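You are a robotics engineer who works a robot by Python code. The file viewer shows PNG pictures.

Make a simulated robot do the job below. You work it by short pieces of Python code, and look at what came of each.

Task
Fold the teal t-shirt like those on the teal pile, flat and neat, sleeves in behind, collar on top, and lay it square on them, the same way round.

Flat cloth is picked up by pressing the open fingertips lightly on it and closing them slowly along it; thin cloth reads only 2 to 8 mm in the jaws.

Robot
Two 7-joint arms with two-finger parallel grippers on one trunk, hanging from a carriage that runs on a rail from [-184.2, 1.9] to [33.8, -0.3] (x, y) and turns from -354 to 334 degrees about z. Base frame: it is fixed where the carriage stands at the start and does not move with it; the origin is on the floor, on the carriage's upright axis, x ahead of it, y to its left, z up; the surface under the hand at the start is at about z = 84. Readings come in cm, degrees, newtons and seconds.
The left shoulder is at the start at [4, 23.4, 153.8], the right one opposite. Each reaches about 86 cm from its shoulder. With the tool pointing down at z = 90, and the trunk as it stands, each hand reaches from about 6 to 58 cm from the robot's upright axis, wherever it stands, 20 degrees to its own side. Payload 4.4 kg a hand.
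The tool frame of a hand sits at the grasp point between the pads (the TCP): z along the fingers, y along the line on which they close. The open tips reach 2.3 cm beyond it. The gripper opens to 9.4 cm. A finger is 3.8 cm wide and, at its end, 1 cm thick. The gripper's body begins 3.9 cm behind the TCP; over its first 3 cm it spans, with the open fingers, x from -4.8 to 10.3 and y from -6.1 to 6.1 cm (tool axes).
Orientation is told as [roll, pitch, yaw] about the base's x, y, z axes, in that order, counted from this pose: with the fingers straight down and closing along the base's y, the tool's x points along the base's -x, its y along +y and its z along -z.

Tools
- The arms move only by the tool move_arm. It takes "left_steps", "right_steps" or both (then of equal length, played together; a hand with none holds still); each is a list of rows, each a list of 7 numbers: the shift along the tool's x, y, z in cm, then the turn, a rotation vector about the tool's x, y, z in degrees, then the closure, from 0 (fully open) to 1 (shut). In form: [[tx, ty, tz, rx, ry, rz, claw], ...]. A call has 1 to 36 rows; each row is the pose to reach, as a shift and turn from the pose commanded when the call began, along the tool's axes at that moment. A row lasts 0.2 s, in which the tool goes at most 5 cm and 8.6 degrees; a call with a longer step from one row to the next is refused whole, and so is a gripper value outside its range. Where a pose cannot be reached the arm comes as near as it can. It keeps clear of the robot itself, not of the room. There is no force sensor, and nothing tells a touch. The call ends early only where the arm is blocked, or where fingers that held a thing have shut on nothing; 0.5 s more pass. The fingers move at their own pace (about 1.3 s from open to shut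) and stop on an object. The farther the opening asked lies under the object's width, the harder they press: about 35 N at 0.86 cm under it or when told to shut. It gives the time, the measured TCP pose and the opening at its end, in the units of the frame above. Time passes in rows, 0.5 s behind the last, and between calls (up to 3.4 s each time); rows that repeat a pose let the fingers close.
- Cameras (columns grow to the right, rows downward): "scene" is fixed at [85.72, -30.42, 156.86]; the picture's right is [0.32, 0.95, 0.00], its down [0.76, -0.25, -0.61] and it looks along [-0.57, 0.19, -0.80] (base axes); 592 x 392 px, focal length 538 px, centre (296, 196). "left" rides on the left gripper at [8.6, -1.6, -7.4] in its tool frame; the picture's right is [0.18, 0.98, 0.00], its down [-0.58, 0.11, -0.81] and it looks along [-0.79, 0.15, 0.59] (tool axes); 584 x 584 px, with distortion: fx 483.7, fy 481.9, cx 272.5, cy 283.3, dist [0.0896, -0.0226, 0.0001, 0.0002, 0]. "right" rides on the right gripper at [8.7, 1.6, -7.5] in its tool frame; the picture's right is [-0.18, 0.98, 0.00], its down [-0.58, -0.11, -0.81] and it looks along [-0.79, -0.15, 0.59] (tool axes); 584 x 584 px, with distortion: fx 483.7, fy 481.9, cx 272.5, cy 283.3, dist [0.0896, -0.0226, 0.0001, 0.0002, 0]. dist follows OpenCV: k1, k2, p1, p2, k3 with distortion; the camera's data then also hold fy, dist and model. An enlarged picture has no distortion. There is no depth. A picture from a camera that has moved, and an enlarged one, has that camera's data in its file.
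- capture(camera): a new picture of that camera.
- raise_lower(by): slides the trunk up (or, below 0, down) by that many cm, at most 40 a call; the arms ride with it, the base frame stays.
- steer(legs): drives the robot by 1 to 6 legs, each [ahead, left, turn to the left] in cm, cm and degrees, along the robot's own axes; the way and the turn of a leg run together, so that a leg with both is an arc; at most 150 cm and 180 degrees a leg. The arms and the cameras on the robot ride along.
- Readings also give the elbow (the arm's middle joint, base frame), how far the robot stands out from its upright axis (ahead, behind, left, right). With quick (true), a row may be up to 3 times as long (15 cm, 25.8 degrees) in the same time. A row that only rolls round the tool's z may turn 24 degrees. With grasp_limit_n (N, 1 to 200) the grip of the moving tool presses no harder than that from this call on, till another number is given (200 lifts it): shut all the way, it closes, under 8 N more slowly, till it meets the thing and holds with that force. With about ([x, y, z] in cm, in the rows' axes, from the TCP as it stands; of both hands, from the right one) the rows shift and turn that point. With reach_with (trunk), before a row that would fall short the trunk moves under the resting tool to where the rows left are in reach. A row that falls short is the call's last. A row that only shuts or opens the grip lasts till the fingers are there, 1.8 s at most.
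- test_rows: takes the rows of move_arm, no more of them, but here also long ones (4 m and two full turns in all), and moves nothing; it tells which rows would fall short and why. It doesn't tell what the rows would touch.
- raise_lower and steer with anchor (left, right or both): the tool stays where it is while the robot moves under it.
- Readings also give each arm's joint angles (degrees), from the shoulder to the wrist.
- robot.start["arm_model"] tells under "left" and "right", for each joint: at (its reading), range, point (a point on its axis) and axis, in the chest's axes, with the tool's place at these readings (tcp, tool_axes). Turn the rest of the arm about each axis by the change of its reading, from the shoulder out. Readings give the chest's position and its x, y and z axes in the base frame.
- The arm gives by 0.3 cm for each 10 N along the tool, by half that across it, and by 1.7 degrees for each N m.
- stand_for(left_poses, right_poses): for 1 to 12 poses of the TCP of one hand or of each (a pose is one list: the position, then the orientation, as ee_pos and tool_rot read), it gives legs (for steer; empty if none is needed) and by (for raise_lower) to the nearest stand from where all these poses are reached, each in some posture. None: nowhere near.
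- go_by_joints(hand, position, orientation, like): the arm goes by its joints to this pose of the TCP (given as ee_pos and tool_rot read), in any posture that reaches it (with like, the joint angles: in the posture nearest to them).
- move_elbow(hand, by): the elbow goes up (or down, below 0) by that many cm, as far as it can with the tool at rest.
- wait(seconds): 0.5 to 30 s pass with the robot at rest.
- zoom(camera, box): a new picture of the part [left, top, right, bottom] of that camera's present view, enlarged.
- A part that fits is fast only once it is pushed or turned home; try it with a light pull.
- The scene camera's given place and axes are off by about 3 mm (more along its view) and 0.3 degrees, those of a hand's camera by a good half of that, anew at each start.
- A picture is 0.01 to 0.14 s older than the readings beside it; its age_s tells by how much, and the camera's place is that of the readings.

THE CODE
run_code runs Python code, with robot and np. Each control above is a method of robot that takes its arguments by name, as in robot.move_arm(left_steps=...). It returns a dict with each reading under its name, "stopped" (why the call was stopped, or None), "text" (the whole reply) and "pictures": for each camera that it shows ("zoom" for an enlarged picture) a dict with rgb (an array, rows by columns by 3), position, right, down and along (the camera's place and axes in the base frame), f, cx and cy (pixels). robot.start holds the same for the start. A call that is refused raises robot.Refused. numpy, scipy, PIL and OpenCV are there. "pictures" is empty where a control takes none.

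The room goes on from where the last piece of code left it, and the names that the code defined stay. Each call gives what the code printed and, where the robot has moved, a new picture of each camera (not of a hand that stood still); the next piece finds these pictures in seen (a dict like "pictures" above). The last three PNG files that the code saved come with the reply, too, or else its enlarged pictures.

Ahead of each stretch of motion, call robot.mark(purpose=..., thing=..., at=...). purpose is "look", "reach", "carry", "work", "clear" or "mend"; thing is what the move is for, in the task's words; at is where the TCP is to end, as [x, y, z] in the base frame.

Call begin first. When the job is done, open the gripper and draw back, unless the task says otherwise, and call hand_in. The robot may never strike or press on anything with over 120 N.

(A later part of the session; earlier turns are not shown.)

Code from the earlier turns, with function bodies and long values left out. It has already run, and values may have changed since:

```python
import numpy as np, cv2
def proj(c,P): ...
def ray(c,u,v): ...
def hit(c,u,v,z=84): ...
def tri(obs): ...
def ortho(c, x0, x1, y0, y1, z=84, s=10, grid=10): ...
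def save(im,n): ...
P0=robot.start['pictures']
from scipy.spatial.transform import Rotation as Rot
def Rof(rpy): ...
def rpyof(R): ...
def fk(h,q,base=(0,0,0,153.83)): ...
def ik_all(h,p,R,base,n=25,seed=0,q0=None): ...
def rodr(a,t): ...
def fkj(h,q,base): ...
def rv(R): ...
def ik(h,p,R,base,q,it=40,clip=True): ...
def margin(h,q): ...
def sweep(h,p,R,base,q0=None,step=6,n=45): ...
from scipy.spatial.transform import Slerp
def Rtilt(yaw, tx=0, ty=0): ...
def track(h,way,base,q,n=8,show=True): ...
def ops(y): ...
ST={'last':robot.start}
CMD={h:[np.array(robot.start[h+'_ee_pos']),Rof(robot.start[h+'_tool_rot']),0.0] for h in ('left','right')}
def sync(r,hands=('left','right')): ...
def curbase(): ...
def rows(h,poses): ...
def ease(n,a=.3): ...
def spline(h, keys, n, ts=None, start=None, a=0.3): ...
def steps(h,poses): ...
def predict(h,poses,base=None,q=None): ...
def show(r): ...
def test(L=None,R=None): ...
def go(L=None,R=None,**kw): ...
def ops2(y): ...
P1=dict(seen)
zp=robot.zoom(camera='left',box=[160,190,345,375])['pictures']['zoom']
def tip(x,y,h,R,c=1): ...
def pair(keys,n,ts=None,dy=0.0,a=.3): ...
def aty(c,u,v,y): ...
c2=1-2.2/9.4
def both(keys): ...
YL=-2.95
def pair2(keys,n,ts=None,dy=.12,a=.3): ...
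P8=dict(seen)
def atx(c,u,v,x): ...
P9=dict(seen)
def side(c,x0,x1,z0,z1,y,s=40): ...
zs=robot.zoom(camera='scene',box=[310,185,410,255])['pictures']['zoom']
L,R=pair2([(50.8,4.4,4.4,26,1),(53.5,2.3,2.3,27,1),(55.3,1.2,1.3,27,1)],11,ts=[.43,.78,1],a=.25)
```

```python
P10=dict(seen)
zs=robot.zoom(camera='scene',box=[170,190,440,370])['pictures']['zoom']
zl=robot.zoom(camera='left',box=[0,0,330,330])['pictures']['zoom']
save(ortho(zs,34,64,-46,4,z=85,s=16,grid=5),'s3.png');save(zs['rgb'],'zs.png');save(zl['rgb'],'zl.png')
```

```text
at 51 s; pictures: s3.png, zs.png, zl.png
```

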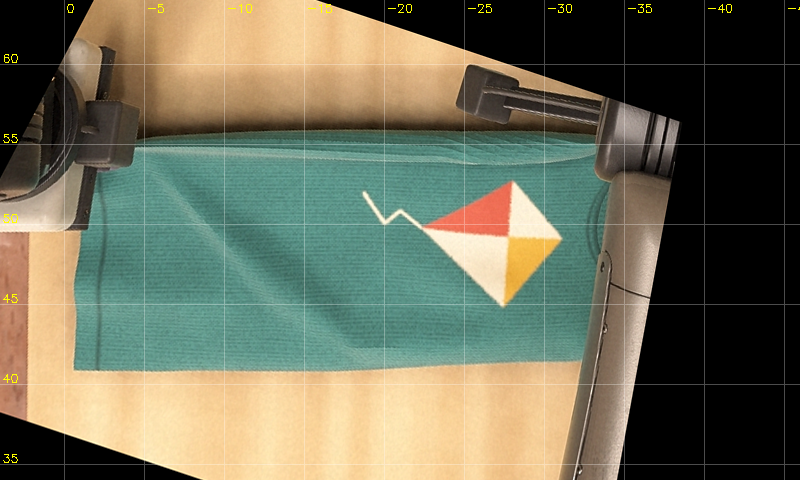

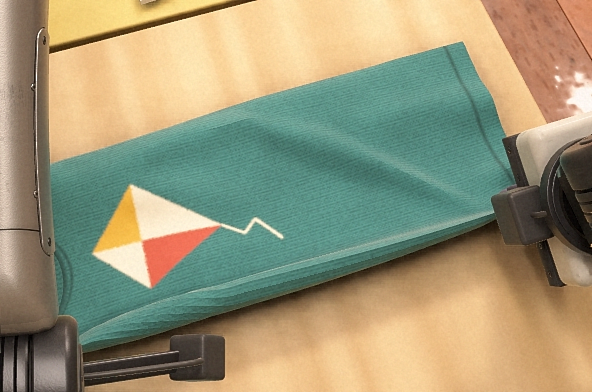

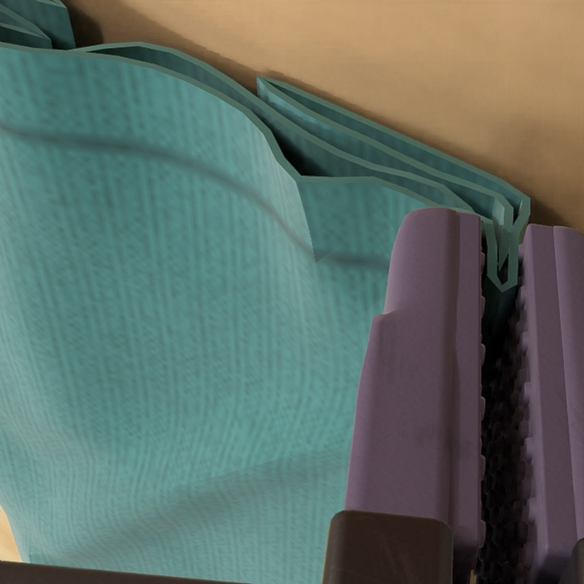

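```python
def Tb(b): return rodr([0,0,1],np.radians(b[2])),np.array([b[0],b[1],b[3]],float)
def asif(pose,b):
    Ra,oa=Tb(b);Rc,oc=Tb(curbase());M=Rc@Ra.T
    return (M@(np.array(pose[0],float)-oa)+oc,M@pose[1],pose[2])
def ttest(Ls,Rs,pr=True):
    t=robot.test_rows(left_steps=rows('left',Ls),right_steps=rows('right',Rs))['text']
    return t
def dense(h,K,n=6):
    out=[];a=tuple(CMD[h])
    for k in K:
        out+=spline(h,[k],n,start=a,a=.01);a=k
    return out
def laypose(s,h,t,sep,leanL=0,leanR=0,c=1):
    # s: along the pile's axis from its centre, h: tip height over z=87.2
    ax=np.array([np.sin(np.radians(6.5)),np.cos(np.radians(6.5)),0]);ex=np.array([ax[1],-ax[0],0]);Y=rodr([0,0,1],np.radians(-6.5))
    o=np.array([92.7,-11.5,87.2])+s*ax+[0,0,h];out=[]
    for sg,yaw,lean in ((1,-179.9,leanL),(-1,0,-leanR)):
        R=Y@rodr([1,0,0],np.radians(-t))@rodr([0,1,0],np.radians(lean))@Rof([0,0,yaw]);out.append((o+sg*sep/2*ex-2.3*R[:,2],R,c))
    return out
S1=curbase()
for sep in (13,14,15):
    Ls=[([58,-3,94],Rtilt(-90,15),.3),([57.5,-11,95],Rtilt(-135),.3),([49.8+sep/2,-20.3,89],Rtilt(-179.9),.3),([49.8+sep/2,-20.3,86.7],Rtilt(-179.9),1),([49.8+sep/2,-20.3,100],Rtilt(-179.9),1),([49.8+sep/2,-20.3,106],Rtilt(-179.9),1)]
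    Rs=[([58,-37,94],Rtilt(-90,15),.3),([45,-31,95],Rtilt(-45),.3),([49.8-sep/2,-20.3,89],Rtilt(0),.3),([49.8-sep/2,-20.3,86.7],Rtilt(0),1),([49.8-sep/2,-20.3,100],Rtilt(0),1),([49.8-sep/2,-20.3,106],Rtilt(0),1)]
    print(sep,ttest(Ls,Rs))
predict('left',dense('left',Ls));predict('right',dense('right',Rs))
```

```text
13 every row is in reach
14 every row is in reach
15 every row is in reach
left q [  68.    5. -120.   97.   61.  -64.  -46.] elbow [ 75.   2. 138.] min y 0.9 err 0.01 margin 19
right q [  -8.   25.  -48.  126.   10. -101.   24.] elbow [ 12. -33. 119.] min y -33.3 err 0.02 margin 14
at 51 s; pictures: scene
```

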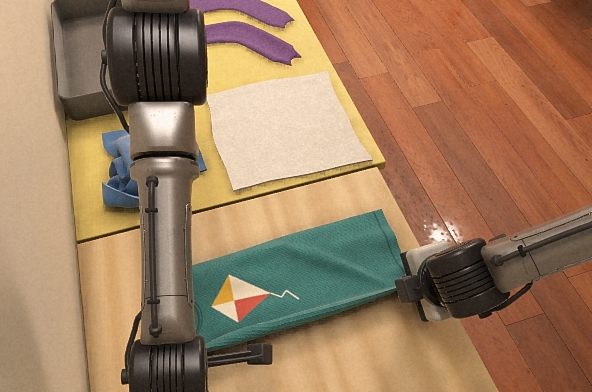

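```python
def pickseq(sep):
    Ls=[([58,-3,94],Rtilt(-90,15),.3),([57.5,-11,95],Rtilt(-135),.3),([49.8+sep/2,-20.3,89],Rtilt(-179.9),.3),([49.8+sep/2,-20.3,106],Rtilt(-179.9),1),([68+sep/2,-20.3,111],Rtilt(-179.9),1)]
    Rs=[([58,-37,94],Rtilt(-90,15),.3),([45,-31,95],Rtilt(-45),.3),([49.8-sep/2,-20.3,89],Rtilt(0),.3),([49.8-sep/2,-20.3,106],Rtilt(0),1),([68-sep/2,-20.3,111],Rtilt(0),1)]
    return Ls,Rs
for sep in (6,10,11,12):
    print(sep,ttest(*pickseq(sep)))
for b in [(33.6,-.35,-15,132),(33.6,-.35,-20,132),(33.6,-.35,-24,132)]:
  for t,lr in ((0,0),(15,0),(15,10)):
    Ls,Rs=pickseq(14)
    Ls.append(asif(Ls[-1],b));Rs.append(asif(Rs[-1],b))
    for s,h,tt in ((-9.5,19.5,t*.7),(-2,10,t),(7,1.5,t),(9,8,t)):
        l,rr=laypose(s,h,tt,14,0,lr);Ls.append(asif(l,b));Rs.append(asif(rr,b))
    print(b,t,lr,ttest(Ls,Rs))
```

```text
6 left hand would fall short: row 3 (row 3: the arm would meet the other arm; short by 2.5 cm and 10.0 degrees; another posture of the arm reaches the last pose; with reach_with the robot looks for a place from which the rows are in reach)
right hand would fall short: row 3 (row 3: the arm would meet the other arm; short by 1.2 cm and 4.0 degrees; another posture of the arm reaches the last pose; with reach_with the robot looks for a place from which the rows are in reach)
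10 every row is in reach
11 every row is in reach
12 every row is in reach
(33.6, -0.35, -15, 132) 0 0 every row is in reach
(33.6, -0.35, -15, 132) 15 0 every row is in reach
(33.6, -0.35, -15, 132) 15 10 every row is in reach
(33.6, -0.35, -20, 132) 0 0 every row is in reach
(33.6, -0.35, -20, 132) 15 0 every row is in reach
(33.6, -0.35, -20, 132) 15 10 every row is in reach
(33.6, -0.35, -24, 132) 0 0 every row is in reach
(33.6, -0.35, -24, 132) 15 0 right hand would fall short: row 9, 10 (row 9: joint 2 at its end (1 is at the shoulder); short by 1.6 cm and 0.0 degrees; the last pose is in reach with the trunk moved by -15.0 cm; with reach_with the robot looks for a place from which the rows are in reach)
(33.6, -0.35, -24, 132) 15 10 every row is in reach
at 51 s; pictures: scene
```

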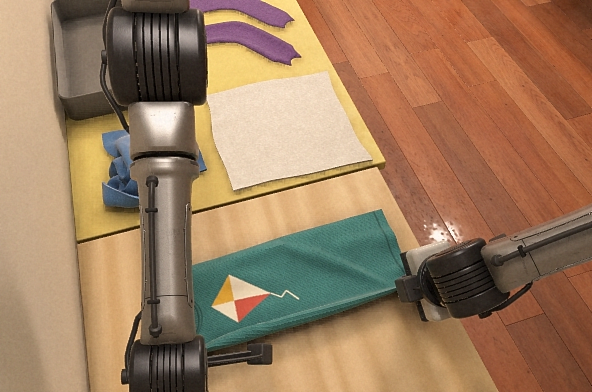

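```python
keys=[(55.6,1.15,27,1),(55.8,1.1,27,1),(55.85,1.2,27,c2),(55.95,1.4,27,c2),(56.1,1.6,27,c2),(56.6,2.1,27,c2),(57.3,3.1,25,c2),(57.9,4.5,21,c2),(58.1,6,16,.65),(58.1,7,12,.55)]
L,R=both(keys)
print(steps('left',L),steps('right',R),ttest(L,R))
robot.mark(purpose='clear',thing='teal t-shirt, far side fold',at=[58.6,YL,93.4])
r=go(L,R)
```

```text
(np.float64(1.56), np.float64(5.0)) (np.float64(1.56), np.float64(5.0)) every row is in reach
stopped None; t 53.2; left_ee_pos [58.55, -2.87, 93.46]; left_tool_rot [-12.2, 0.1, -90.0]; left_gripper_width 4.19; left_joint angles [40.3, 31.1, -105.5, 94.6, 50.1, -55.8, 17.3]; left_elbow [71.4, 22.4, 127.7]; right_ee_pos [58.58, -37.36, 93.45]; right_tool_rot [-11.8, 0.1, -90.1]; right_gripper_width 4.19; right_joint angles [13.3, 2.6, -16.8, 67.7, 3.5, -91.3, 75.7]; right_elbow [31.5, -29.1, 118.1]; robot x, y, heading [29.86, -0.32, -29.4]; chest position [29.87, -0.33, 153.9]; stands out [51.0, 9.0, 48.0, 31.0];
at 53 s; pictures: scene, right, left
```

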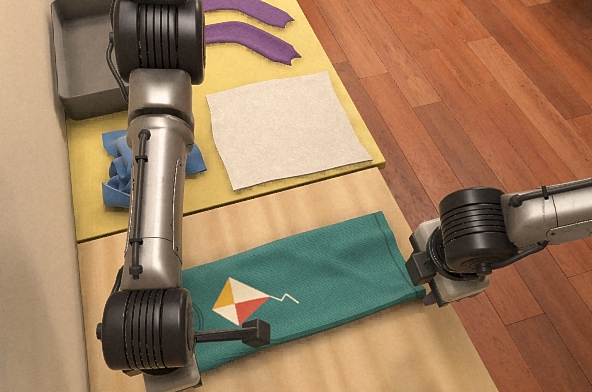

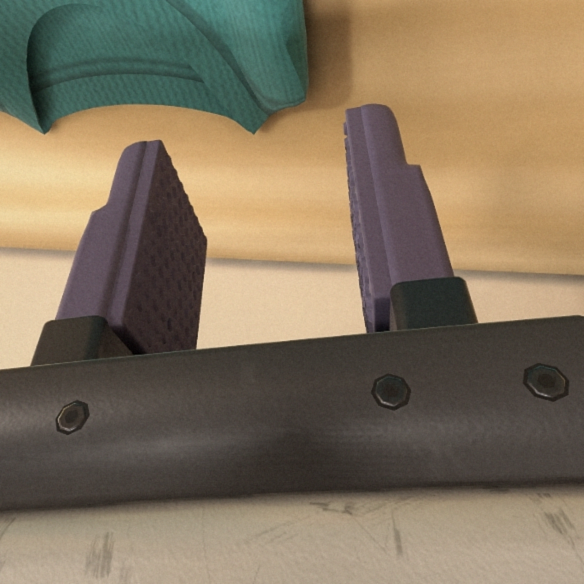

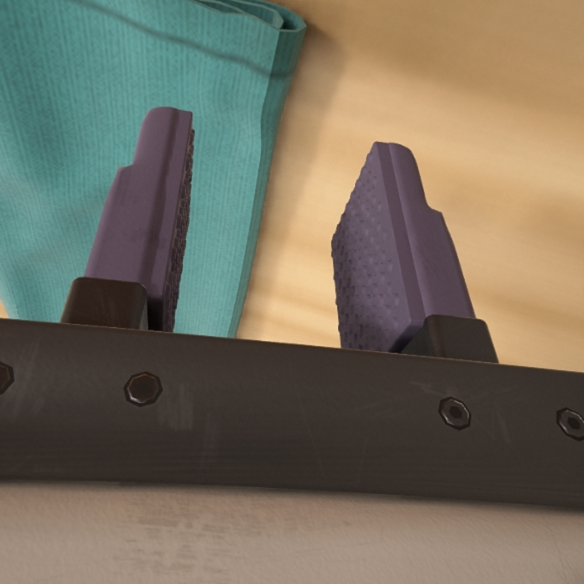

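```python
P11=dict(seen)
zs=robot.zoom(camera='scene',box=[170,190,440,370])['pictures']['zoom']
save(ortho(zs,34,64,-46,4,z=85,s=16,grid=5),'s3.png');save(zs['rgb'],'zs.png')
a=ortho(P11['left'],34,64,-23,4,z=85,s=16,grid=5);b=ortho(P11['right'],34,64,-46,-23,z=84.8,s=16,grid=5)
save(np.hstack([a,b]),'h.png')
```

```text
at 53 s; pictures: s3.png, zs.png, h.png
```

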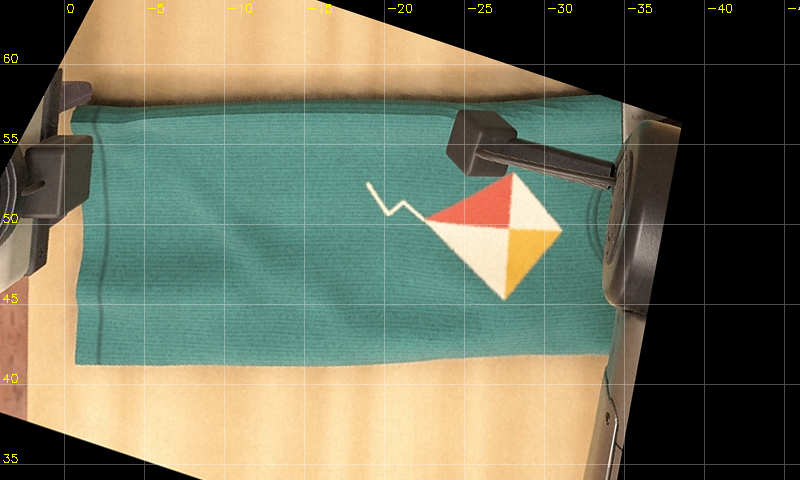

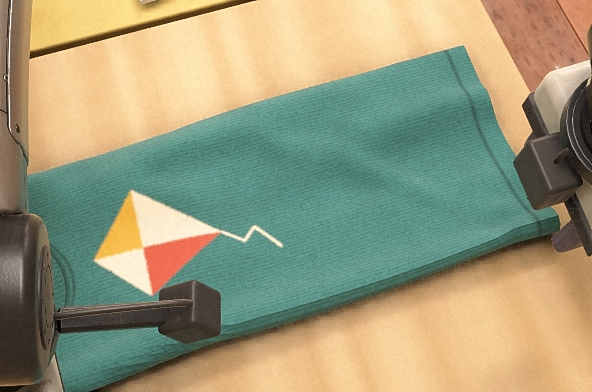

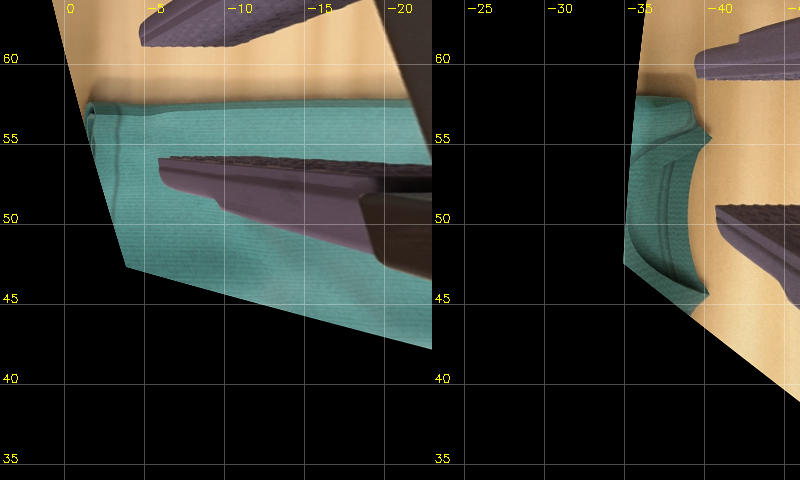

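```python
c7=1-7/9.4;YM=-20.4;XL=56.2;XR=43.0
RL=Rtilt(-180);RR=Rtilt(0)
L=spline('left',[([57.6,-12,92.6],Rtilt(-138,5),.35),([XL,YM,88.6],RL,c7)],16,ts=[.53,1],a=.2)
R=spline('right',[([48.5,-29,92.6],Rtilt(-42,5),.35),([XR,YM,88.6],RR,c7)],16,ts=[.53,1],a=.2)
print(steps('left',L),steps('right',R),ttest(L,R));predict('left',L);predict('right',R)
robot.mark(purpose='reach',thing='teal t-shirt, cross fold line',at=[XR,YM,86.5])
r=go(L,R)
```

```text
(np.float64(1.65), np.float64(7.19)) (np.float64(2.02), np.float64(7.19)) every row is in reach
left q [  48.   -4. -125.   61.   58.  -48.  -60.] elbow [ 66.   1. 128.] min y 0.9 err 0.01 margin 19
right q [ -7.  20. -50.  91.   8. -72.  21.] elbow [ 15. -31. 118.] min y -30.7 err 0.01 margin 24
stopped None; t 57.0; left_ee_pos [56.17, -20.41, 88.58]; left_tool_rot [0.2, 0.0, -179.9]; left_gripper_width 6.98; left_joint angles [48.1, -3.4, -125.1, 61.5, 57.7, -48.2, -59.3]; left_elbow [65.6, 1.0, 127.7]; right_ee_pos [43.03, -20.47, 88.59]; right_tool_rot [-0.2, 0.2, -0.3]; right_gripper_width 6.99; right_joint angles [-6.5, 19.8, -50.4, 91.3, 7.6, -72.2, 21.3]; right_elbow [14.9, -30.8, 117.8]; robot x, y, heading [29.85, -0.32, -29.4]; chest position [29.87, -0.33, 153.86]; stands out [42.0, 9.0, 30.0, 42.0];
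at 57 s; pictures: scene, right, left
```

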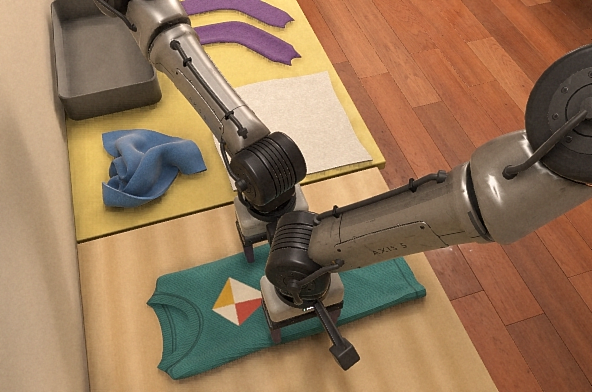

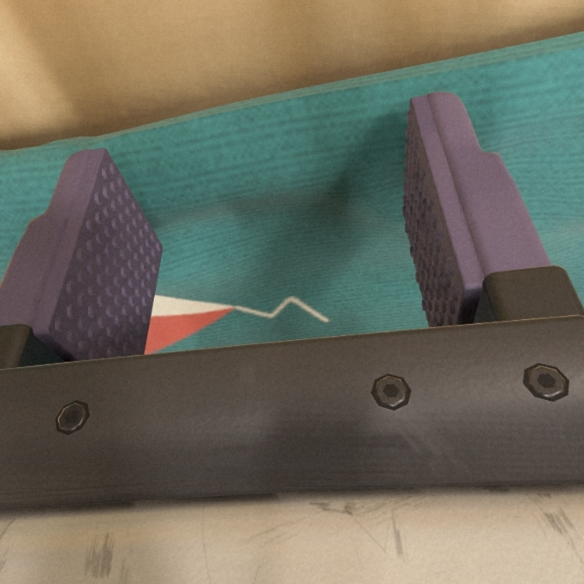

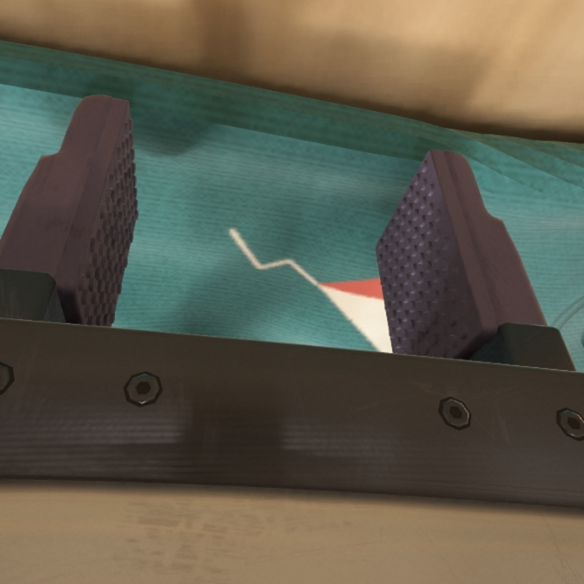

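```python
P12=dict(seen)
for z in (84.5,84.9):
    print('R',[hit(P12['right'],*p,z) for p in [(0,152),(110,134),(280,93),(440,62),(583,33)]])
    print('L',[hit(P12['left'],*p,z) for p in [(0,41),(150,68),(300,97),(470,134),(583,146)]])
print(tri([(P12['right'],328,321),(P12['left'],232,230)]),tri([(P12['right'],235,307),(P12['left'],319,285)]))
zs=robot.zoom(camera='scene',box=[130,230,450,392])['pictures']['zoom']
save(ortho(zs,34,64,-46,4,z=84.8,s=16,grid=5),'s3.png')
```

```text
R [array([ 41.97, -28.15,  84.5 ]), array([ 41.92, -24.82,  84.5 ]), array([ 41.55, -19.96,  84.5 ]), array([ 41.52, -16.04,  84.5 ]), array([ 41.52, -12.97,  84.5 ])]
L [array([ 57.7 , -13.69,  84.5 ]), array([ 57.75, -17.04,  84.5 ]), array([ 57.7 , -20.84,  84.5 ]), array([ 57.4 , -25.75,  84.5 ]), array([ 57.52, -29.04,  84.5 ])]
R [array([ 41.71, -27.82,  84.9 ]), array([ 41.66, -24.61,  84.9 ]), array([ 41.3 , -19.92,  84.9 ]), array([ 41.28, -16.13,  84.9 ]), array([ 41.27, -13.18,  84.9 ])]
L [array([ 57.95, -13.86,  84.9 ]), array([ 58. , -17.1,  84.9]), array([ 57.94, -20.77,  84.9 ]), array([ 57.66, -25.5 ,  84.9 ]), array([ 57.78, -28.68,  84.9 ])]
(array([ 52.53, -19.75,  84.7 ]), [array([ 1.6, -0.2]), array([1.9, 0.4])]) (array([ 50.31, -23.37,  84.97]), [array([ 0.9, -0.4]), array([0.9, 0.4])])
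at 57 s; pictures: s3.png
```

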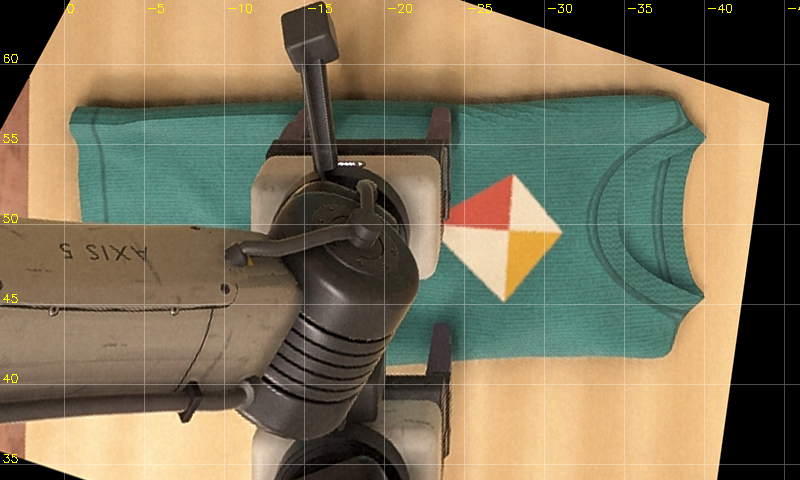

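```python
XR=43.1;XL=56.2
L=[([XL,YM,z],RL,c7) for z in (87.7,87.0,86.6,86.4)]
R=[([XR,YM,z],RR,c7) for z in (87.7,87.0,86.6,86.4)]
ws=list(np.arange(6.55,1.3,-.45))+[1.0,0,0]
for i,w in enumerate(ws):
    z=86.4+.1*i/len(ws)
    L.append(([XL,YM,z],RL,1-w/9.4));R.append(([XR,YM,z],RR,1-w/9.4))
robot.mark(purpose='work',thing='teal t-shirt, pinch cross fold line',at=[XR,YM,86.5])
r=go(L,R)
```

```text
stopped None; t 68.9; left_ee_pos [56.21, -20.57, 86.8]; left_tool_rot [0.5, 0.0, -179.8]; left_gripper_width 0.77; left_joint angles [44.1, -3.9, -121.6, 55.8, 56.2, -47.5, -63.9]; left_elbow [63.8, 1.5, 126.1]; right_ee_pos [43.25, -20.54, 86.72]; right_tool_rot [0.0, -0.1, -0.1]; right_gripper_width 0.72; right_joint angles [-5.8, 18.6, -50.5, 86.7, 7.6, -68.6, 20.6]; right_elbow [15.7, -30.3, 117.6]; robot x, y, heading [29.85, -0.32, -29.4]; chest position [29.9, -0.36, 153.88]; stands out [42.0, 9.0, 30.0, 41.0];
at 69 s; pictures: scene, right, left
```

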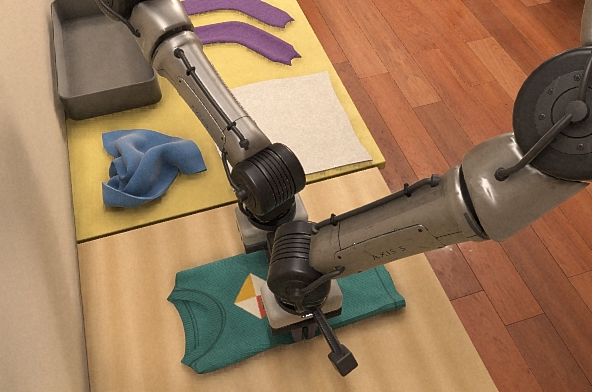

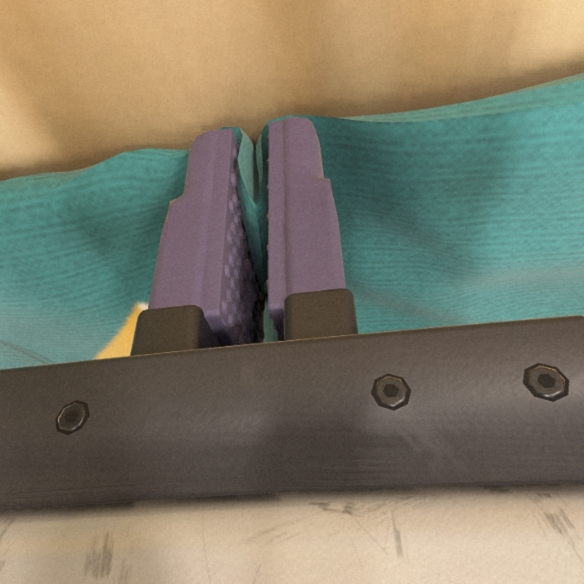

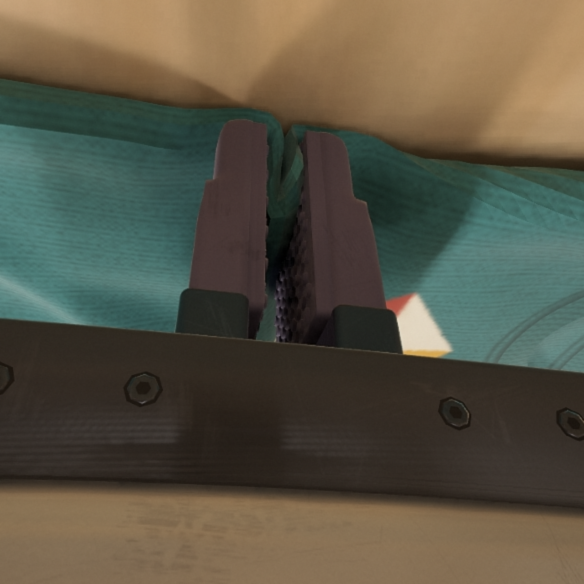

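```python
P13=dict(seen)
a=robot.zoom(camera='left',box=[220,90,360,230])['pictures']['zoom']['rgb']
b=robot.zoom(camera='right',box=[190,90,330,230])['pictures']['zoom']['rgb']
save(np.hstack([a,b]),'pinch.png')
print(CMD)
L=spline('left',[([XL+.1,YM,107],RL,1)],18)
R=spline('right',[([XR-.1,YM,107],RR,1)],18)
print(steps('left',L),ttest(L,R));predict('left',L);predict('right',R)
```

```text
{'left': [array([ 56.2 , -20.4 ,  86.49]), array([[ 1.,  0.,  0.],
       [ 0., -1.,  0.],
       [ 0.,  0., -1.]]), 1.0], 'right': [array([ 43.1 , -20.4 ,  86.49]), array([[-1.,  0.,  0.],
       [ 0.,  1.,  0.],
       [ 0.,  0., -1.]]), 1.0]}
(np.float64(1.62), np.float64(0.0)) every row is in reach
left q [  65.    7. -116.   98.   59.  -68.  -47.] elbow [ 75.   3. 137.] min y 1.4 err 0.01 margin 19
right q [  -7.   25.  -48.  126.   11. -103.   25.] elbow [ 13. -33. 119.] min y -33.3 err 0.02 margin 12
at 69 s; pictures: scene, pinch.png
```

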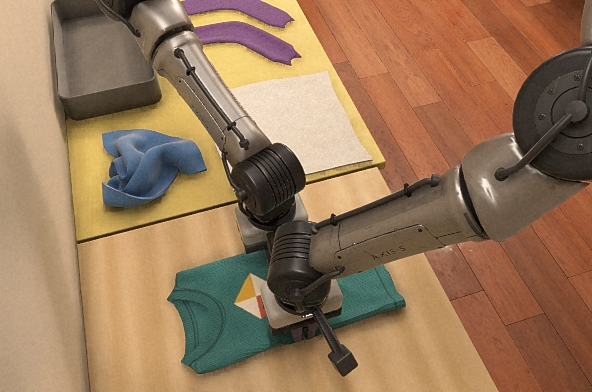

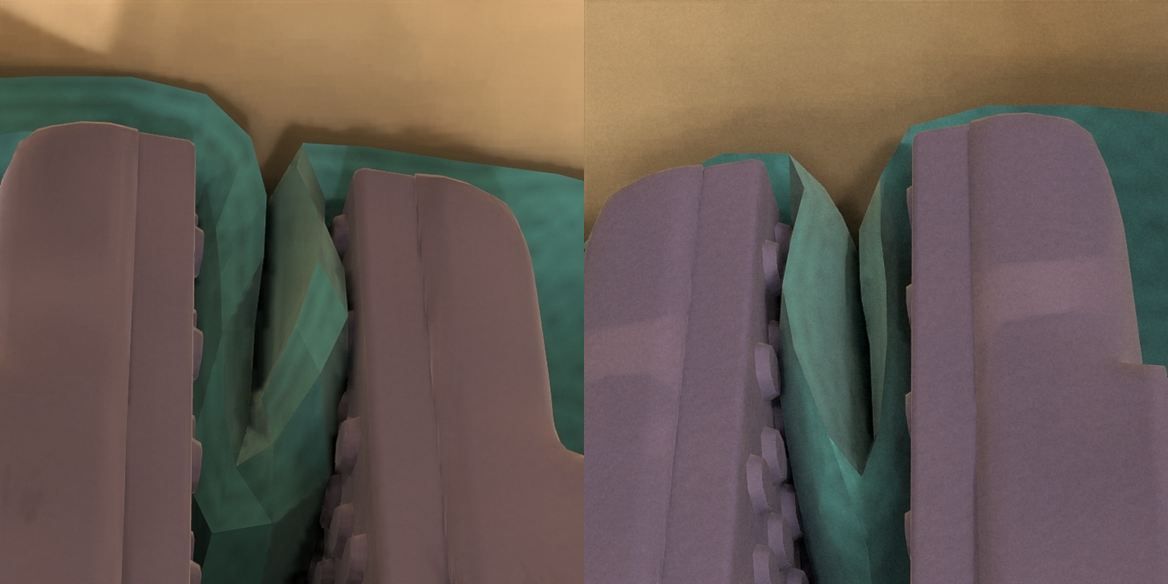

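```python
robot.mark(purpose='work',thing='teal t-shirt, fold in half by lifting the middle',at=[XR,YM,107])
r=go(L,R)
```

```text
stopped None; t 72.9; left_ee_pos [56.24, -20.42, 107.03]; left_tool_rot [0.3, 0.1, -179.8]; left_gripper_width 0.77; left_joint angles [64.4, 6.7, -115.1, 98.7, 58.1, -68.7, -46.6]; left_elbow [74.6, 3.2, 136.5]; right_ee_pos [43.03, -20.47, 106.96]; right_tool_rot [0.1, 0.1, 0.0]; right_gripper_width 0.7; right_joint angles [-6.8, 24.9, -47.9, 126.5, 11.5, -102.9, 25.0]; right_elbow [13.4, -33.6, 118.9]; robot x, y, heading [29.85, -0.32, -29.4]; chest position [29.87, -0.33, 153.86]; stands out [45.0, 9.0, 32.0, 45.0];
at 73 s; pictures: scene, right, left
```

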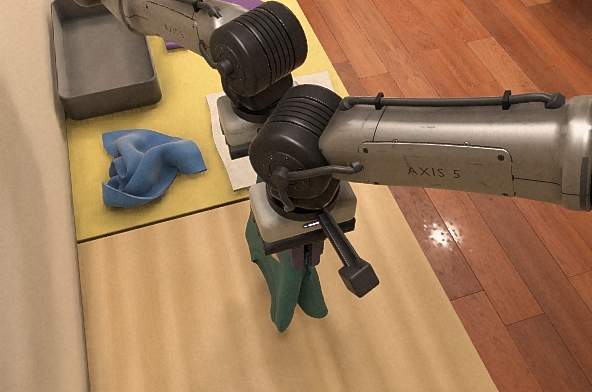

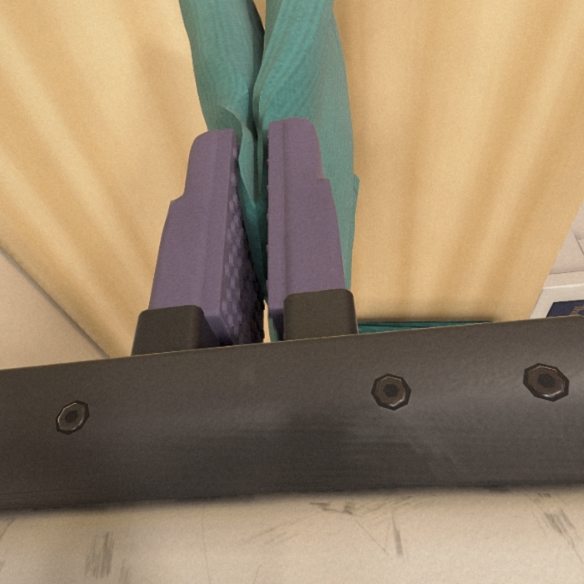

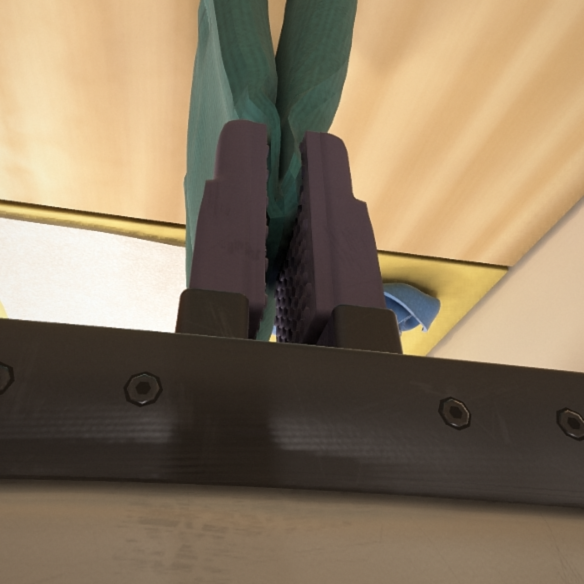

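```python
P14=dict(seen)
zs=robot.zoom(camera='scene',box=[210,200,390,345])['pictures']['zoom']
for px in [(280,332),(322,317),(310,316),(247,225)]:
    print(px,[atx(P14['scene'],*px,x) for x in (42,50,56,57.8)])
```

```text
(280, 332) [array([ 42.  , -19.29,  51.22]), array([ 50.  , -21.33,  70.55]), array([ 56.  , -22.86,  85.05]), array([ 57.8 , -23.31,  89.4 ])]
(322, 317) [array([ 42.  , -10.08,  52.11]), array([ 50.  , -13.81,  71.28]), array([ 56.  , -16.6 ,  85.66]), array([ 57.8 , -17.43,  89.97])]
(310, 316) [array([ 42.  , -12.79,  54.47]), array([ 50.  , -16.02,  73.2 ]), array([ 56.  , -18.44,  87.26]), array([ 57.8 , -19.16,  91.47])]
(247, 225) [array([ 42.  , -23.27,  92.42]), array([ 50.  , -24.57, 104.21]), array([ 56.  , -25.56, 113.05]), array([ 57.8 , -25.85, 115.71])]
at 75 s; pictures: 108_zoom.png
```

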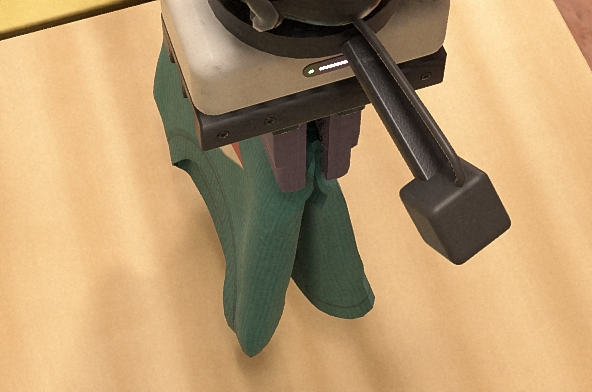

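```python
print('collar pt',[atx(zs,172,162,x) for x in (44.5,45.5,46.5)])
SEP=13.3
def simall(hd,zc,sx,sy,verbose=True):
    b0=curbase();b1=(33.6,-.35,hd,b0[3])
    for i,h in enumerate(('left','right')):
        q=np.array(ST['last'][h+'_joint angles']);p,R,P,_=fkj(h,q,b1)
        tgt=laypose(-7,21.5,0,SEP)[i];tgt=(tgt[0]+[sx,sy,0],tgt[1],1)
        print('carry',end=' ');q=predict(h,spline(h,[tgt],16,start=(p,R,1)),b1,q)
        ey=[]
        for z in np.linspace(b0[3],zc,12):
            q,e,P=ik(h,tgt[0],tgt[1],(33.6,-.35,hd,z),q);ey.append(P[3][1])
        print(' lower',h,q.round(0),P[3].round(0),round(min(ey),1),round(e,2))
        K=[laypose(s,hh,t,SEP)[i] for s,hh,t in [(-11.5,18,10),(-7.5,14,14),(-2.5,10.3,17),(2.3,6.2,20),(7.1,1.8,20),(10,6,18)]]
        a=tgt
        for k in K:
            print('   lay',end=' ');q=predict(h,spline(h,[k],5,start=a),(33.6,-.35,hd,zc),q);a=k
simall(-18,134,-3,0)
```

```text
collar pt [array([ 44.5 , -23.28,  86.58]), array([ 45.5 , -23.45,  88.28]), array([ 46.5 , -23.63,  89.99])]
carry left q [  69.   -9. -103.   22.   90.  -67. -136.] elbow [ 74.   2. 140.] min y 2.0 err 0.01 margin 14
 lower left [  88.    5. -100.   55.   94.  -81. -119.] [ 80.   9. 132.] 2.0 0.0
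   lay left q [  82.   -3.  -95.   36.   96.  -73. -131.] elbow [ 78.   5. 129.] min y 4.8 err 0.01 margin 20
   lay left q [  79.    6.  -95.   46.   95.  -67. -130.] elbow [ 80.  10. 126.] min y 5.3 err 0.01 margin 21
   lay left q [  75.   14.  -95.   53.   95.  -62. -133.] elbow [ 81.  16. 124.] min y 10.9 err 0.00 margin 30
   lay left q [  70.   20.  -93.   55.   96.  -57. -138.] elbow [ 80.  20. 122.] min y 16.0 err 0.00 margin 34
   lay left q [  66.   23.  -93.   52.   97.  -55. -145.] elbow [ 79.  22. 120.] min y 19.9 err 0.00 margin 27
   lay left q [  70.   29.  -94.   61.   96.  -58. -141.] elbow [ 80.  26. 122.] min y 22.3 err 0.00 margin 27
carry right q [  31.   -2.  -37.   77.   17. -103.   26.] elbow [ 51. -27. 123.] min y -36.1 err 0.02 margin 7
 lower right [  57.   10.  -55.   93.   55. -115.   53.] [ 60. -38. 115.] -37.8 0.0
   lay right q [  59.   11.  -61.   84.   49. -113.   46.] elbow [ 60. -38. 116.] min y -38.5 err 0.01 margin 0
   lay right q [  58.    5.  -66.   78.   45. -111.   48.] elbow [ 61. -35. 115.] min y -38.1 err 0.00 margin 2
   lay right q [  57.   -2.  -71.   69.   41. -108.   50.] elbow [ 62. -29. 115.] min y -34.2 err 0.01 margin 4
   lay right q [  56.  -12.  -75.   54.   37. -103.   50.] elbow [ 62. -23. 114.] min y -28.9 err 0.01 margin 8
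   lay right q [ 59. -23. -90.  33.  51. -89.  51.] elbow [ 63. -16. 117.] min y -22.6 err 0.10 margin 0
   lay right q [ 63. -23. -90.  39.  55. -92.  54.] elbow [ 64. -16. 119.] min y -16.4 err 0.34 margin 0
at 75 s; pictures: none, as the robot has not moved
```

```python
robot.mark(purpose='carry',thing='folded teal t-shirt to the teal pile',at=[86.5,-3.5,91.2])
r=robot.steer(legs=[[3.5,1.5,12]]);sync(r);show(r)
d=CMD['left'][0]-CMD['right'][0];print(d,np.linalg.norm(d))
tl,tr=laypose(-7,21.5,0,SEP)
tl=(tl[0]+[-5,0,0],tl[1],1);tr=(tr[0]+[-5,0,0],tr[1],1)
def mid(h,t,f,z): 
    p=CMD[h][0]*(1-f)+t[0]*f;p[2]=z
    return (p,Slerp([0,1],Rot.from_matrix([CMD[h][1],t[1]]))(f).as_matrix(),1)
L=spline('left',[mid('left',tl,.45,110.5),tl],20,ts=[.45,1],a=.35)
R=spline('right',[mid('right',tr,.45,110.5),tr],20,ts=[.45,1],a=.35)
print(steps('left',L),steps('right',R),[round(float(np.linalg.norm(a[0]-b[0])),2) for a,b in zip(L,R)][::4]);predict('left',L);predict('right',R)
t=ttest(L,R);print(t)
if t.startswith('every'): r=go(L,R)
```

```text
stopped None; t 76.3; left_ee_pos [63.45, -14.51, 107.0]; left_tool_rot [0.3, 0.0, -168.0]; left_gripper_width 0.77; left_joint angles [64.4, 6.8, -115.2, 98.6, 58.2, -68.7, -46.9]; left_elbow [76.5, 12.5, 136.5]; right_ee_pos [50.49, -17.3, 106.94]; right_tool_rot [0.1, 0.1, 11.8]; right_gripper_width 0.7; right_joint angles [-6.8, 24.8, -47.9, 126.4, 11.5, -102.9, 25.1]; right_elbow [24.2, -36.3, 118.9]; robot x, y, heading [33.47, 0.13, -17.3]; chest position [33.44, -0.32, 153.86]; stands out [45.0, 9.0, 32.0, 45.0]; 
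[12.96  2.79  0.06] 13.25704718253654
(np.float64(2.39), np.float64(1.42)) (np.float64(2.35), np.float64(1.41)) [13.25, 13.18, 13.1, 13.15, 13.27]
left q [  69.   -6. -103.   31.   88.  -67. -129.] elbow [ 75.   4. 140.] min y 4.3 err 0.02 margin 17
right q [  28.    1.  -36.   82.   17. -104.   27.] elbow [ 50. -28. 122.] min y -36.2 err 0.01 margin 4
every row is in reach
stopped None; t 81.0; left_ee_pos [93.51, -19.16, 111.03]; left_tool_rot [0.2, 0.2, 173.9]; left_gripper_width 0.77; left_joint angles [68.9, -4.4, -101.4, 34.2, 85.5, -67.1, -127.1]; left_elbow [75.3, 4.9, 140.0]; right_ee_pos [80.35, -17.67, 110.97]; right_tool_rot [-0.2, 0.3, -6.4]; right_gripper_width 0.7; right_joint angles [28.0, -0.3, -36.3, 81.6, 16.4, -104.7, 26.3]; right_elbow [49.8, -27.8, 122.0]; robot x, y, heading [33.49, 0.13, -17.2]; chest position [33.46, -0.32, 153.9]; stands out [74.0, 9.0, 30.0, 30.0];
at 81 s; pictures: scene, right, left
```

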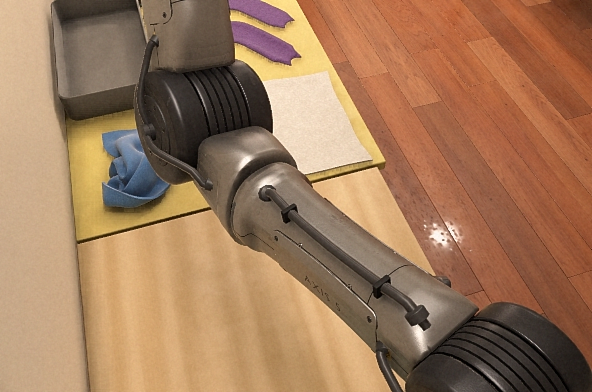

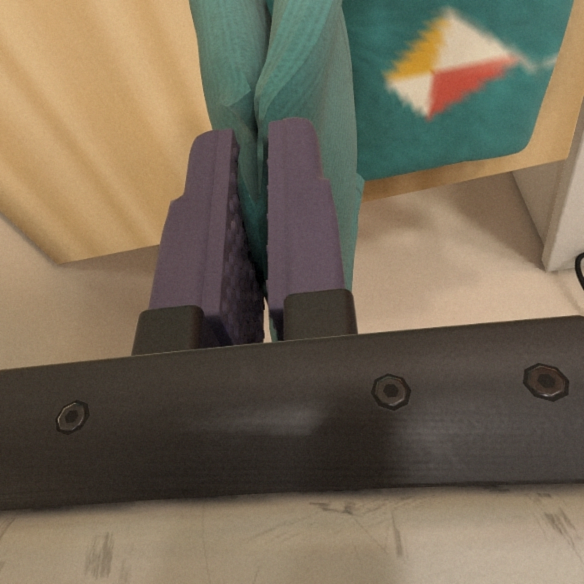

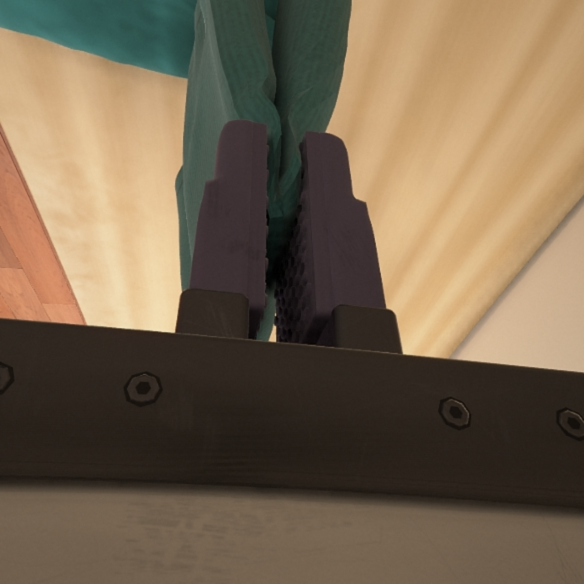

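```python
P15=dict(seen)
zq=robot.zoom(camera='right',box=[344,0,584,240])['pictures']['zoom']
def pz(c,box,u,v,z): # pixel of full picture -> zoom pixel
    return proj(z,np.asarray(c['position'])+30*ray(c,u,v))
c=P15['right']
for a,b in [((433,71),(346,328)),((384,77),(266,329)),((517,58),(483,326)),((449,8),(353,270)),((428,119),(353,379))]:
    print(tri([(c,*a),(zp,*b)]))
for z in (86.5,87.2):
    print(z,'far edge',[hit(c,*p,z) for p in [(366,180),(440,165),(500,156),(524,148),(545,80),(558,20)]])
    print(z,'near edge',[hit(P15['left'],*p,z) for p in [(0,30),(90,55),(186,78)]])
print('table corners',hit(c,58,264,84),hit(c,570,158,84))
save(ortho(zq,80,108,-26,4,z=87.2,s=22,grid=5),'a.png');save(ortho(zp,80,108,-26,4,z=87.2,s=22,grid=5),'b.png')
```

```text
(array([ 92.33, -10.08,  87.52]), [array([2.7, 1.1]), array([-4. , -2.3])])
(array([ 91.58, -13.22,  87.76]), [array([2.4, 0.8]), array([-3.7, -1.7])])
(array([93.56, -4.7 , 87.06]), [array([5. , 2.2]), array([-6.8, -4.9])])
(array([88.55, -9.14, 87.55]), [array([2.3, 0.8]), array([-3.2, -1.7])])
(array([ 96.05, -10.46,  87.5 ]), [array([3.4, 1.4]), array([-5.2, -3.1])])
86.5 far edge [array([101.18, -15.75,  86.5 ]), array([101.4 ,  -9.78,  86.5 ]), array([101.91,  -5.27,  86.5 ]), array([101.65,  -3.58,  86.5 ]), array([95.95, -2.89, 86.5 ]), array([91.88, -2.74, 86.5 ])]
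86.5 near edge [array([84.92, -2.59, 86.5 ]), array([83.86, -7.79, 86.5 ]), array([ 82.84, -14.  ,  86.5 ])]
87.2 far edge [array([100.54, -15.74,  87.2 ]), array([100.75,  -9.9 ,  87.2 ]), array([101.25,  -5.48,  87.2 ]), array([101.  ,  -3.83,  87.2 ]), array([95.42, -3.16, 87.2 ]), array([91.45, -3.02, 87.2 ])]
87.2 near edge [array([85.3 , -2.94, 87.2 ]), array([84.27, -8.03, 87.2 ]), array([ 83.26, -14.09,  87.2 ])]
table corners [105.88 -50.6   84.  ] [106.32   1.08  84.  ]
at 82 s; pictures: a.png, b.png
```

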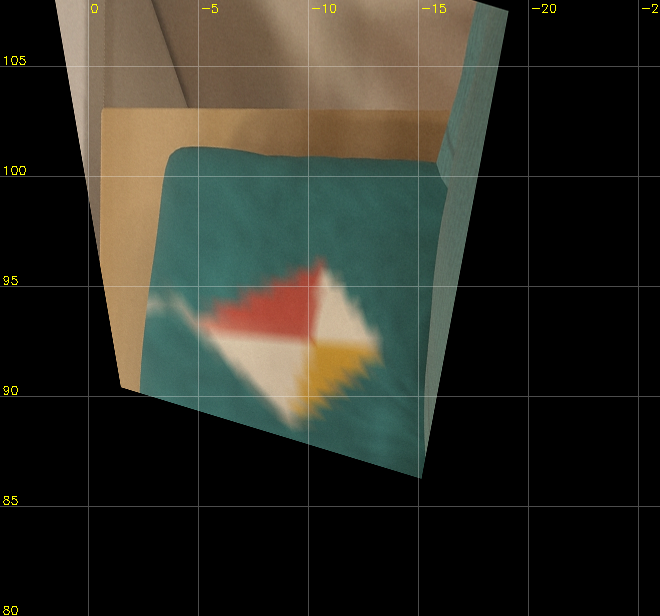

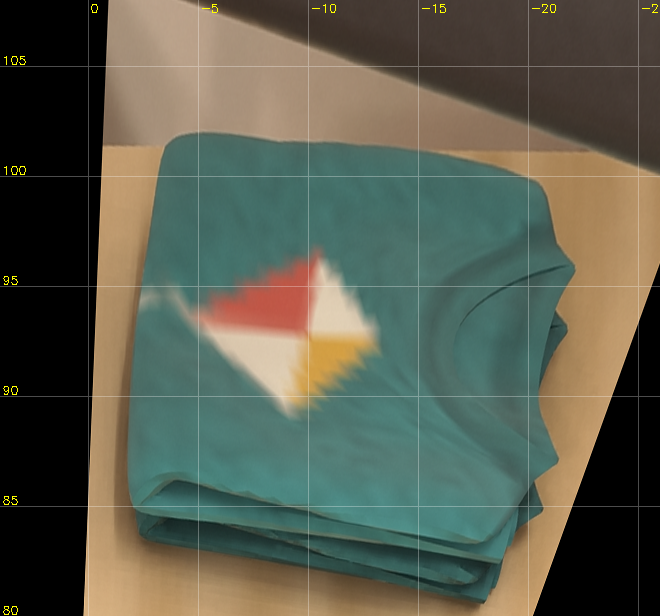

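```python
for y in (2.5,3,3.5,4.5): print(y,aty(c,548,270,y),aty(c,513,172,y),'| start view',aty(P0['left'],248,209,y),aty(P0['left'],220,336,y))
print(tri([(P0['left'],248,209),(P1['left'],374,201),(P14['right'],551,275)]))
def laypose(s,h,t,sep=SEP,leanL=0,leanR=0,c=1,ang=8.,dx=0):
    ax=np.array([np.sin(np.radians(ang)),np.cos(np.radians(ang)),0]);ex=np.array([ax[1],-ax[0],0]);Y=rodr([0,0,1],np.radians(-ang))
    o=np.array([92.15,-12.0,87.8])+s*ax+dx*ex+[0,0,h];out=[]
    for sg,yaw,lean in ((1,-180,leanL),(-1,0,-leanR)):
        R=Y@rodr([1,0,0],np.radians(-t))@rodr([0,1,0],np.radians(lean))@Rof([0,0,yaw]);out.append((o+sg*sep/2*ex-2.3*R[:,2],R,c))
    return out
KEY=[(-11,18.5,8),(-10.6,16.2,11),(-7.3,13.7,14),(-2.5,10.2,16),(2.3,6.1,17),(5.3,3.2,17),(7.0,1.7,17),(9.5,4,17),(10.5,8,12)]
for zc in (134,131,128):
    b=curbase();b1=(b[0],b[1],b[2],zc)
    Ls=[asif(tuple(CMD['left']),b1)]+[asif(laypose(*k)[0],b1) for k in KEY];Rs=[asif(tuple(CMD['right']),b1)]+[asif(laypose(*k)[1],b1) for k in KEY]
    print(zc,ttest(Ls,Rs));predict('left',dense('left',Ls));predict('right',dense('right',Rs))
```

```text
2.5 [125.78   2.5   82.  ] [123.52   2.5   67.06] | start view [72.16  2.5  93.63] [98.85  2.5  91.19]
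3 [127.31   3.    80.97] [124.98   3.    65.6 ] | start view [76.51  3.   89.25] [107.05   3.    86.46]
3.5 [128.84   3.5   79.93] [126.45   3.5   64.14] | start view [80.85  3.5  84.88] [115.25   3.5   81.73]
4.5 [131.91   4.5   77.86] [129.39   4.5   61.22] | start view [89.55  4.5  76.13] [131.66   4.5   72.27]
(array([85.69,  4.23, 79.69]), [array([ 1.4, -1.6]), array([ 0.8, -1.6]), array([-2.4,  3.7])])
134 every row is in reach
left q [  73.   27.  -94.   62.   91.  -65. -137.] elbow [ 80.  25. 144.] min y 3.9 err 0.01 margin 17
right q [ 58. -18. -72.  50.  42. -99.  53.] elbow [ 63. -19. 136.] min y -39.4 err 0.02 margin 0
131 every row is in reach
left q [  76.   28.  -93.   65.   91.  -67. -135.] elbow [ 81.  26. 145.] min y 4.5 err 0.01 margin 18
right q [  61.  -17.  -74.   54.   47. -102.   56.] elbow [ 64. -20. 138.] min y -40.3 err 0.02 margin 0
128 every row is in reach
left q [  78.   29.  -93.   68.   92.  -69. -133.] elbow [ 81.  26. 147.] min y 4.9 err 0.01 margin 19
right q [  65.  -16.  -76.   57.   52. -103.   58.] elbow [ 65. -21. 140.] min y -41.0 err 0.02 margin 0
at 82 s; pictures: scene
```

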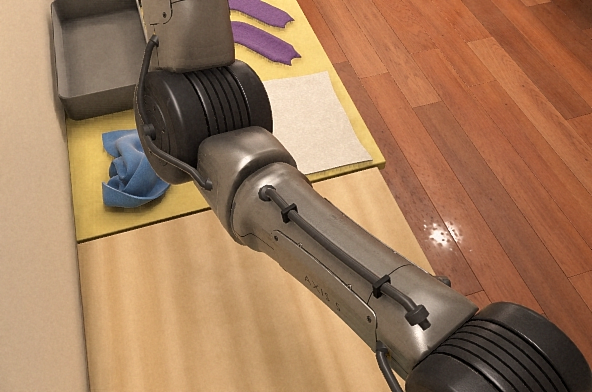

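```python
robot.mark(purpose='carry',thing='folded teal t-shirt to the teal pile',at=[86.5,-3.5,91.7])
r=robot.raise_lower(by=-20,anchor='both');sync(r);show(r)
Ls=[laypose(*k)[0] for k in KEY];Rs=[laypose(*k)[1] for k in KEY]
print(ttest(Ls,Rs));predict('left',dense('left',Ls));predict('right',dense('right',Rs))
```

```text
stopped None; t 85.2; left_ee_pos [93.53, -19.18, 111.12]; left_tool_rot [0.0, 0.2, 173.5]; left_gripper_width 0.77; left_joint angles [87.9, 5.8, -99.1, 60.0, 92.7, -80.8, -114.9]; left_elbow [80.3, 10.4, 132.3]; right_ee_pos [80.33, -17.67, 111.06]; right_tool_rot [-0.2, 0.2, -6.5]; right_gripper_width 0.7; right_joint angles [56.2, 13.0, -56.3, 97.6, 57.3, -115.4, 56.2]; right_elbow [58.9, -39.0, 115.0]; robot x, y, heading [33.49, 0.13, -17.2]; chest position [33.47, -0.32, 134.13]; stands out [74.0, 9.0, 32.0, 37.0]; 
every row is in reach
left q [  74.   26.  -96.   62.   93.  -63. -137.] elbow [ 80.  25. 124.] min y 3.9 err 0.01 margin 17
right q [ 57. -18. -72.  50.  41. -99.  53.] elbow [ 63. -18. 116.] min y -39.3 err 0.02 margin 0
at 85 s; pictures: scene
```

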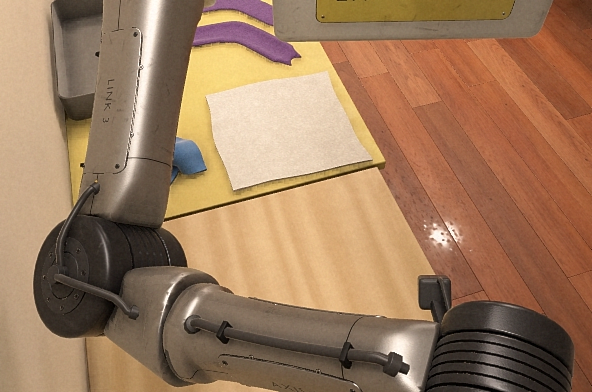

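```python
a0=laypose(-9.5,20.3,4,dx=-.8);a1=laypose(-11,17.8,9)
L=spline('left',[a0[0],a1[0]],10,ts=[.6,1],a=.4);R=spline('right',[a0[1],a1[1]],10,ts=[.6,1],a=.4)
print(steps('left',L),steps('right',R));predict('left',L);predict('right',R)
t=ttest(L,R);print(t)
if t.startswith('every'): r=go(L,R)
```

```text
(np.float64(1.11), np.float64(1.72)) (np.float64(1.06), np.float64(1.71))
left q [  82.   -5.  -95.   33.   95.  -75. -133.] elbow [ 77.   4. 129.] min y 4.1 err 0.01 margin 18
right q [  59.   14.  -62.   87.   52. -113.   50.] elbow [ 60. -39. 117.] min y -39.2 err 0.02 margin 0
every row is in reach
stopped None; t 87.9; left_ee_pos [97.22, -23.46, 107.78]; left_tool_rot [9.1, -0.1, 172.1]; left_gripper_width 0.77; left_joint angles [82.5, -3.8, -94.9, 36.1, 95.3, -74.5, -131.6]; left_elbow [77.7, 4.6, 128.7]; right_ee_pos [84.09, -21.6, 107.83]; right_tool_rot [-8.7, -0.4, -7.7]; right_gripper_width 0.69; right_joint angles [70.3, 17.3, -78.0, 87.1, 65.8, -101.8, 56.7]; right_elbow [61.0, -42.1, 122.2]; robot x, y, heading [33.49, 0.13, -17.2]; chest position [33.46, -0.32, 133.89]; stands out [79.0, 9.0, 30.0, 39.0];
at 88 s; pictures: scene, right, left
```

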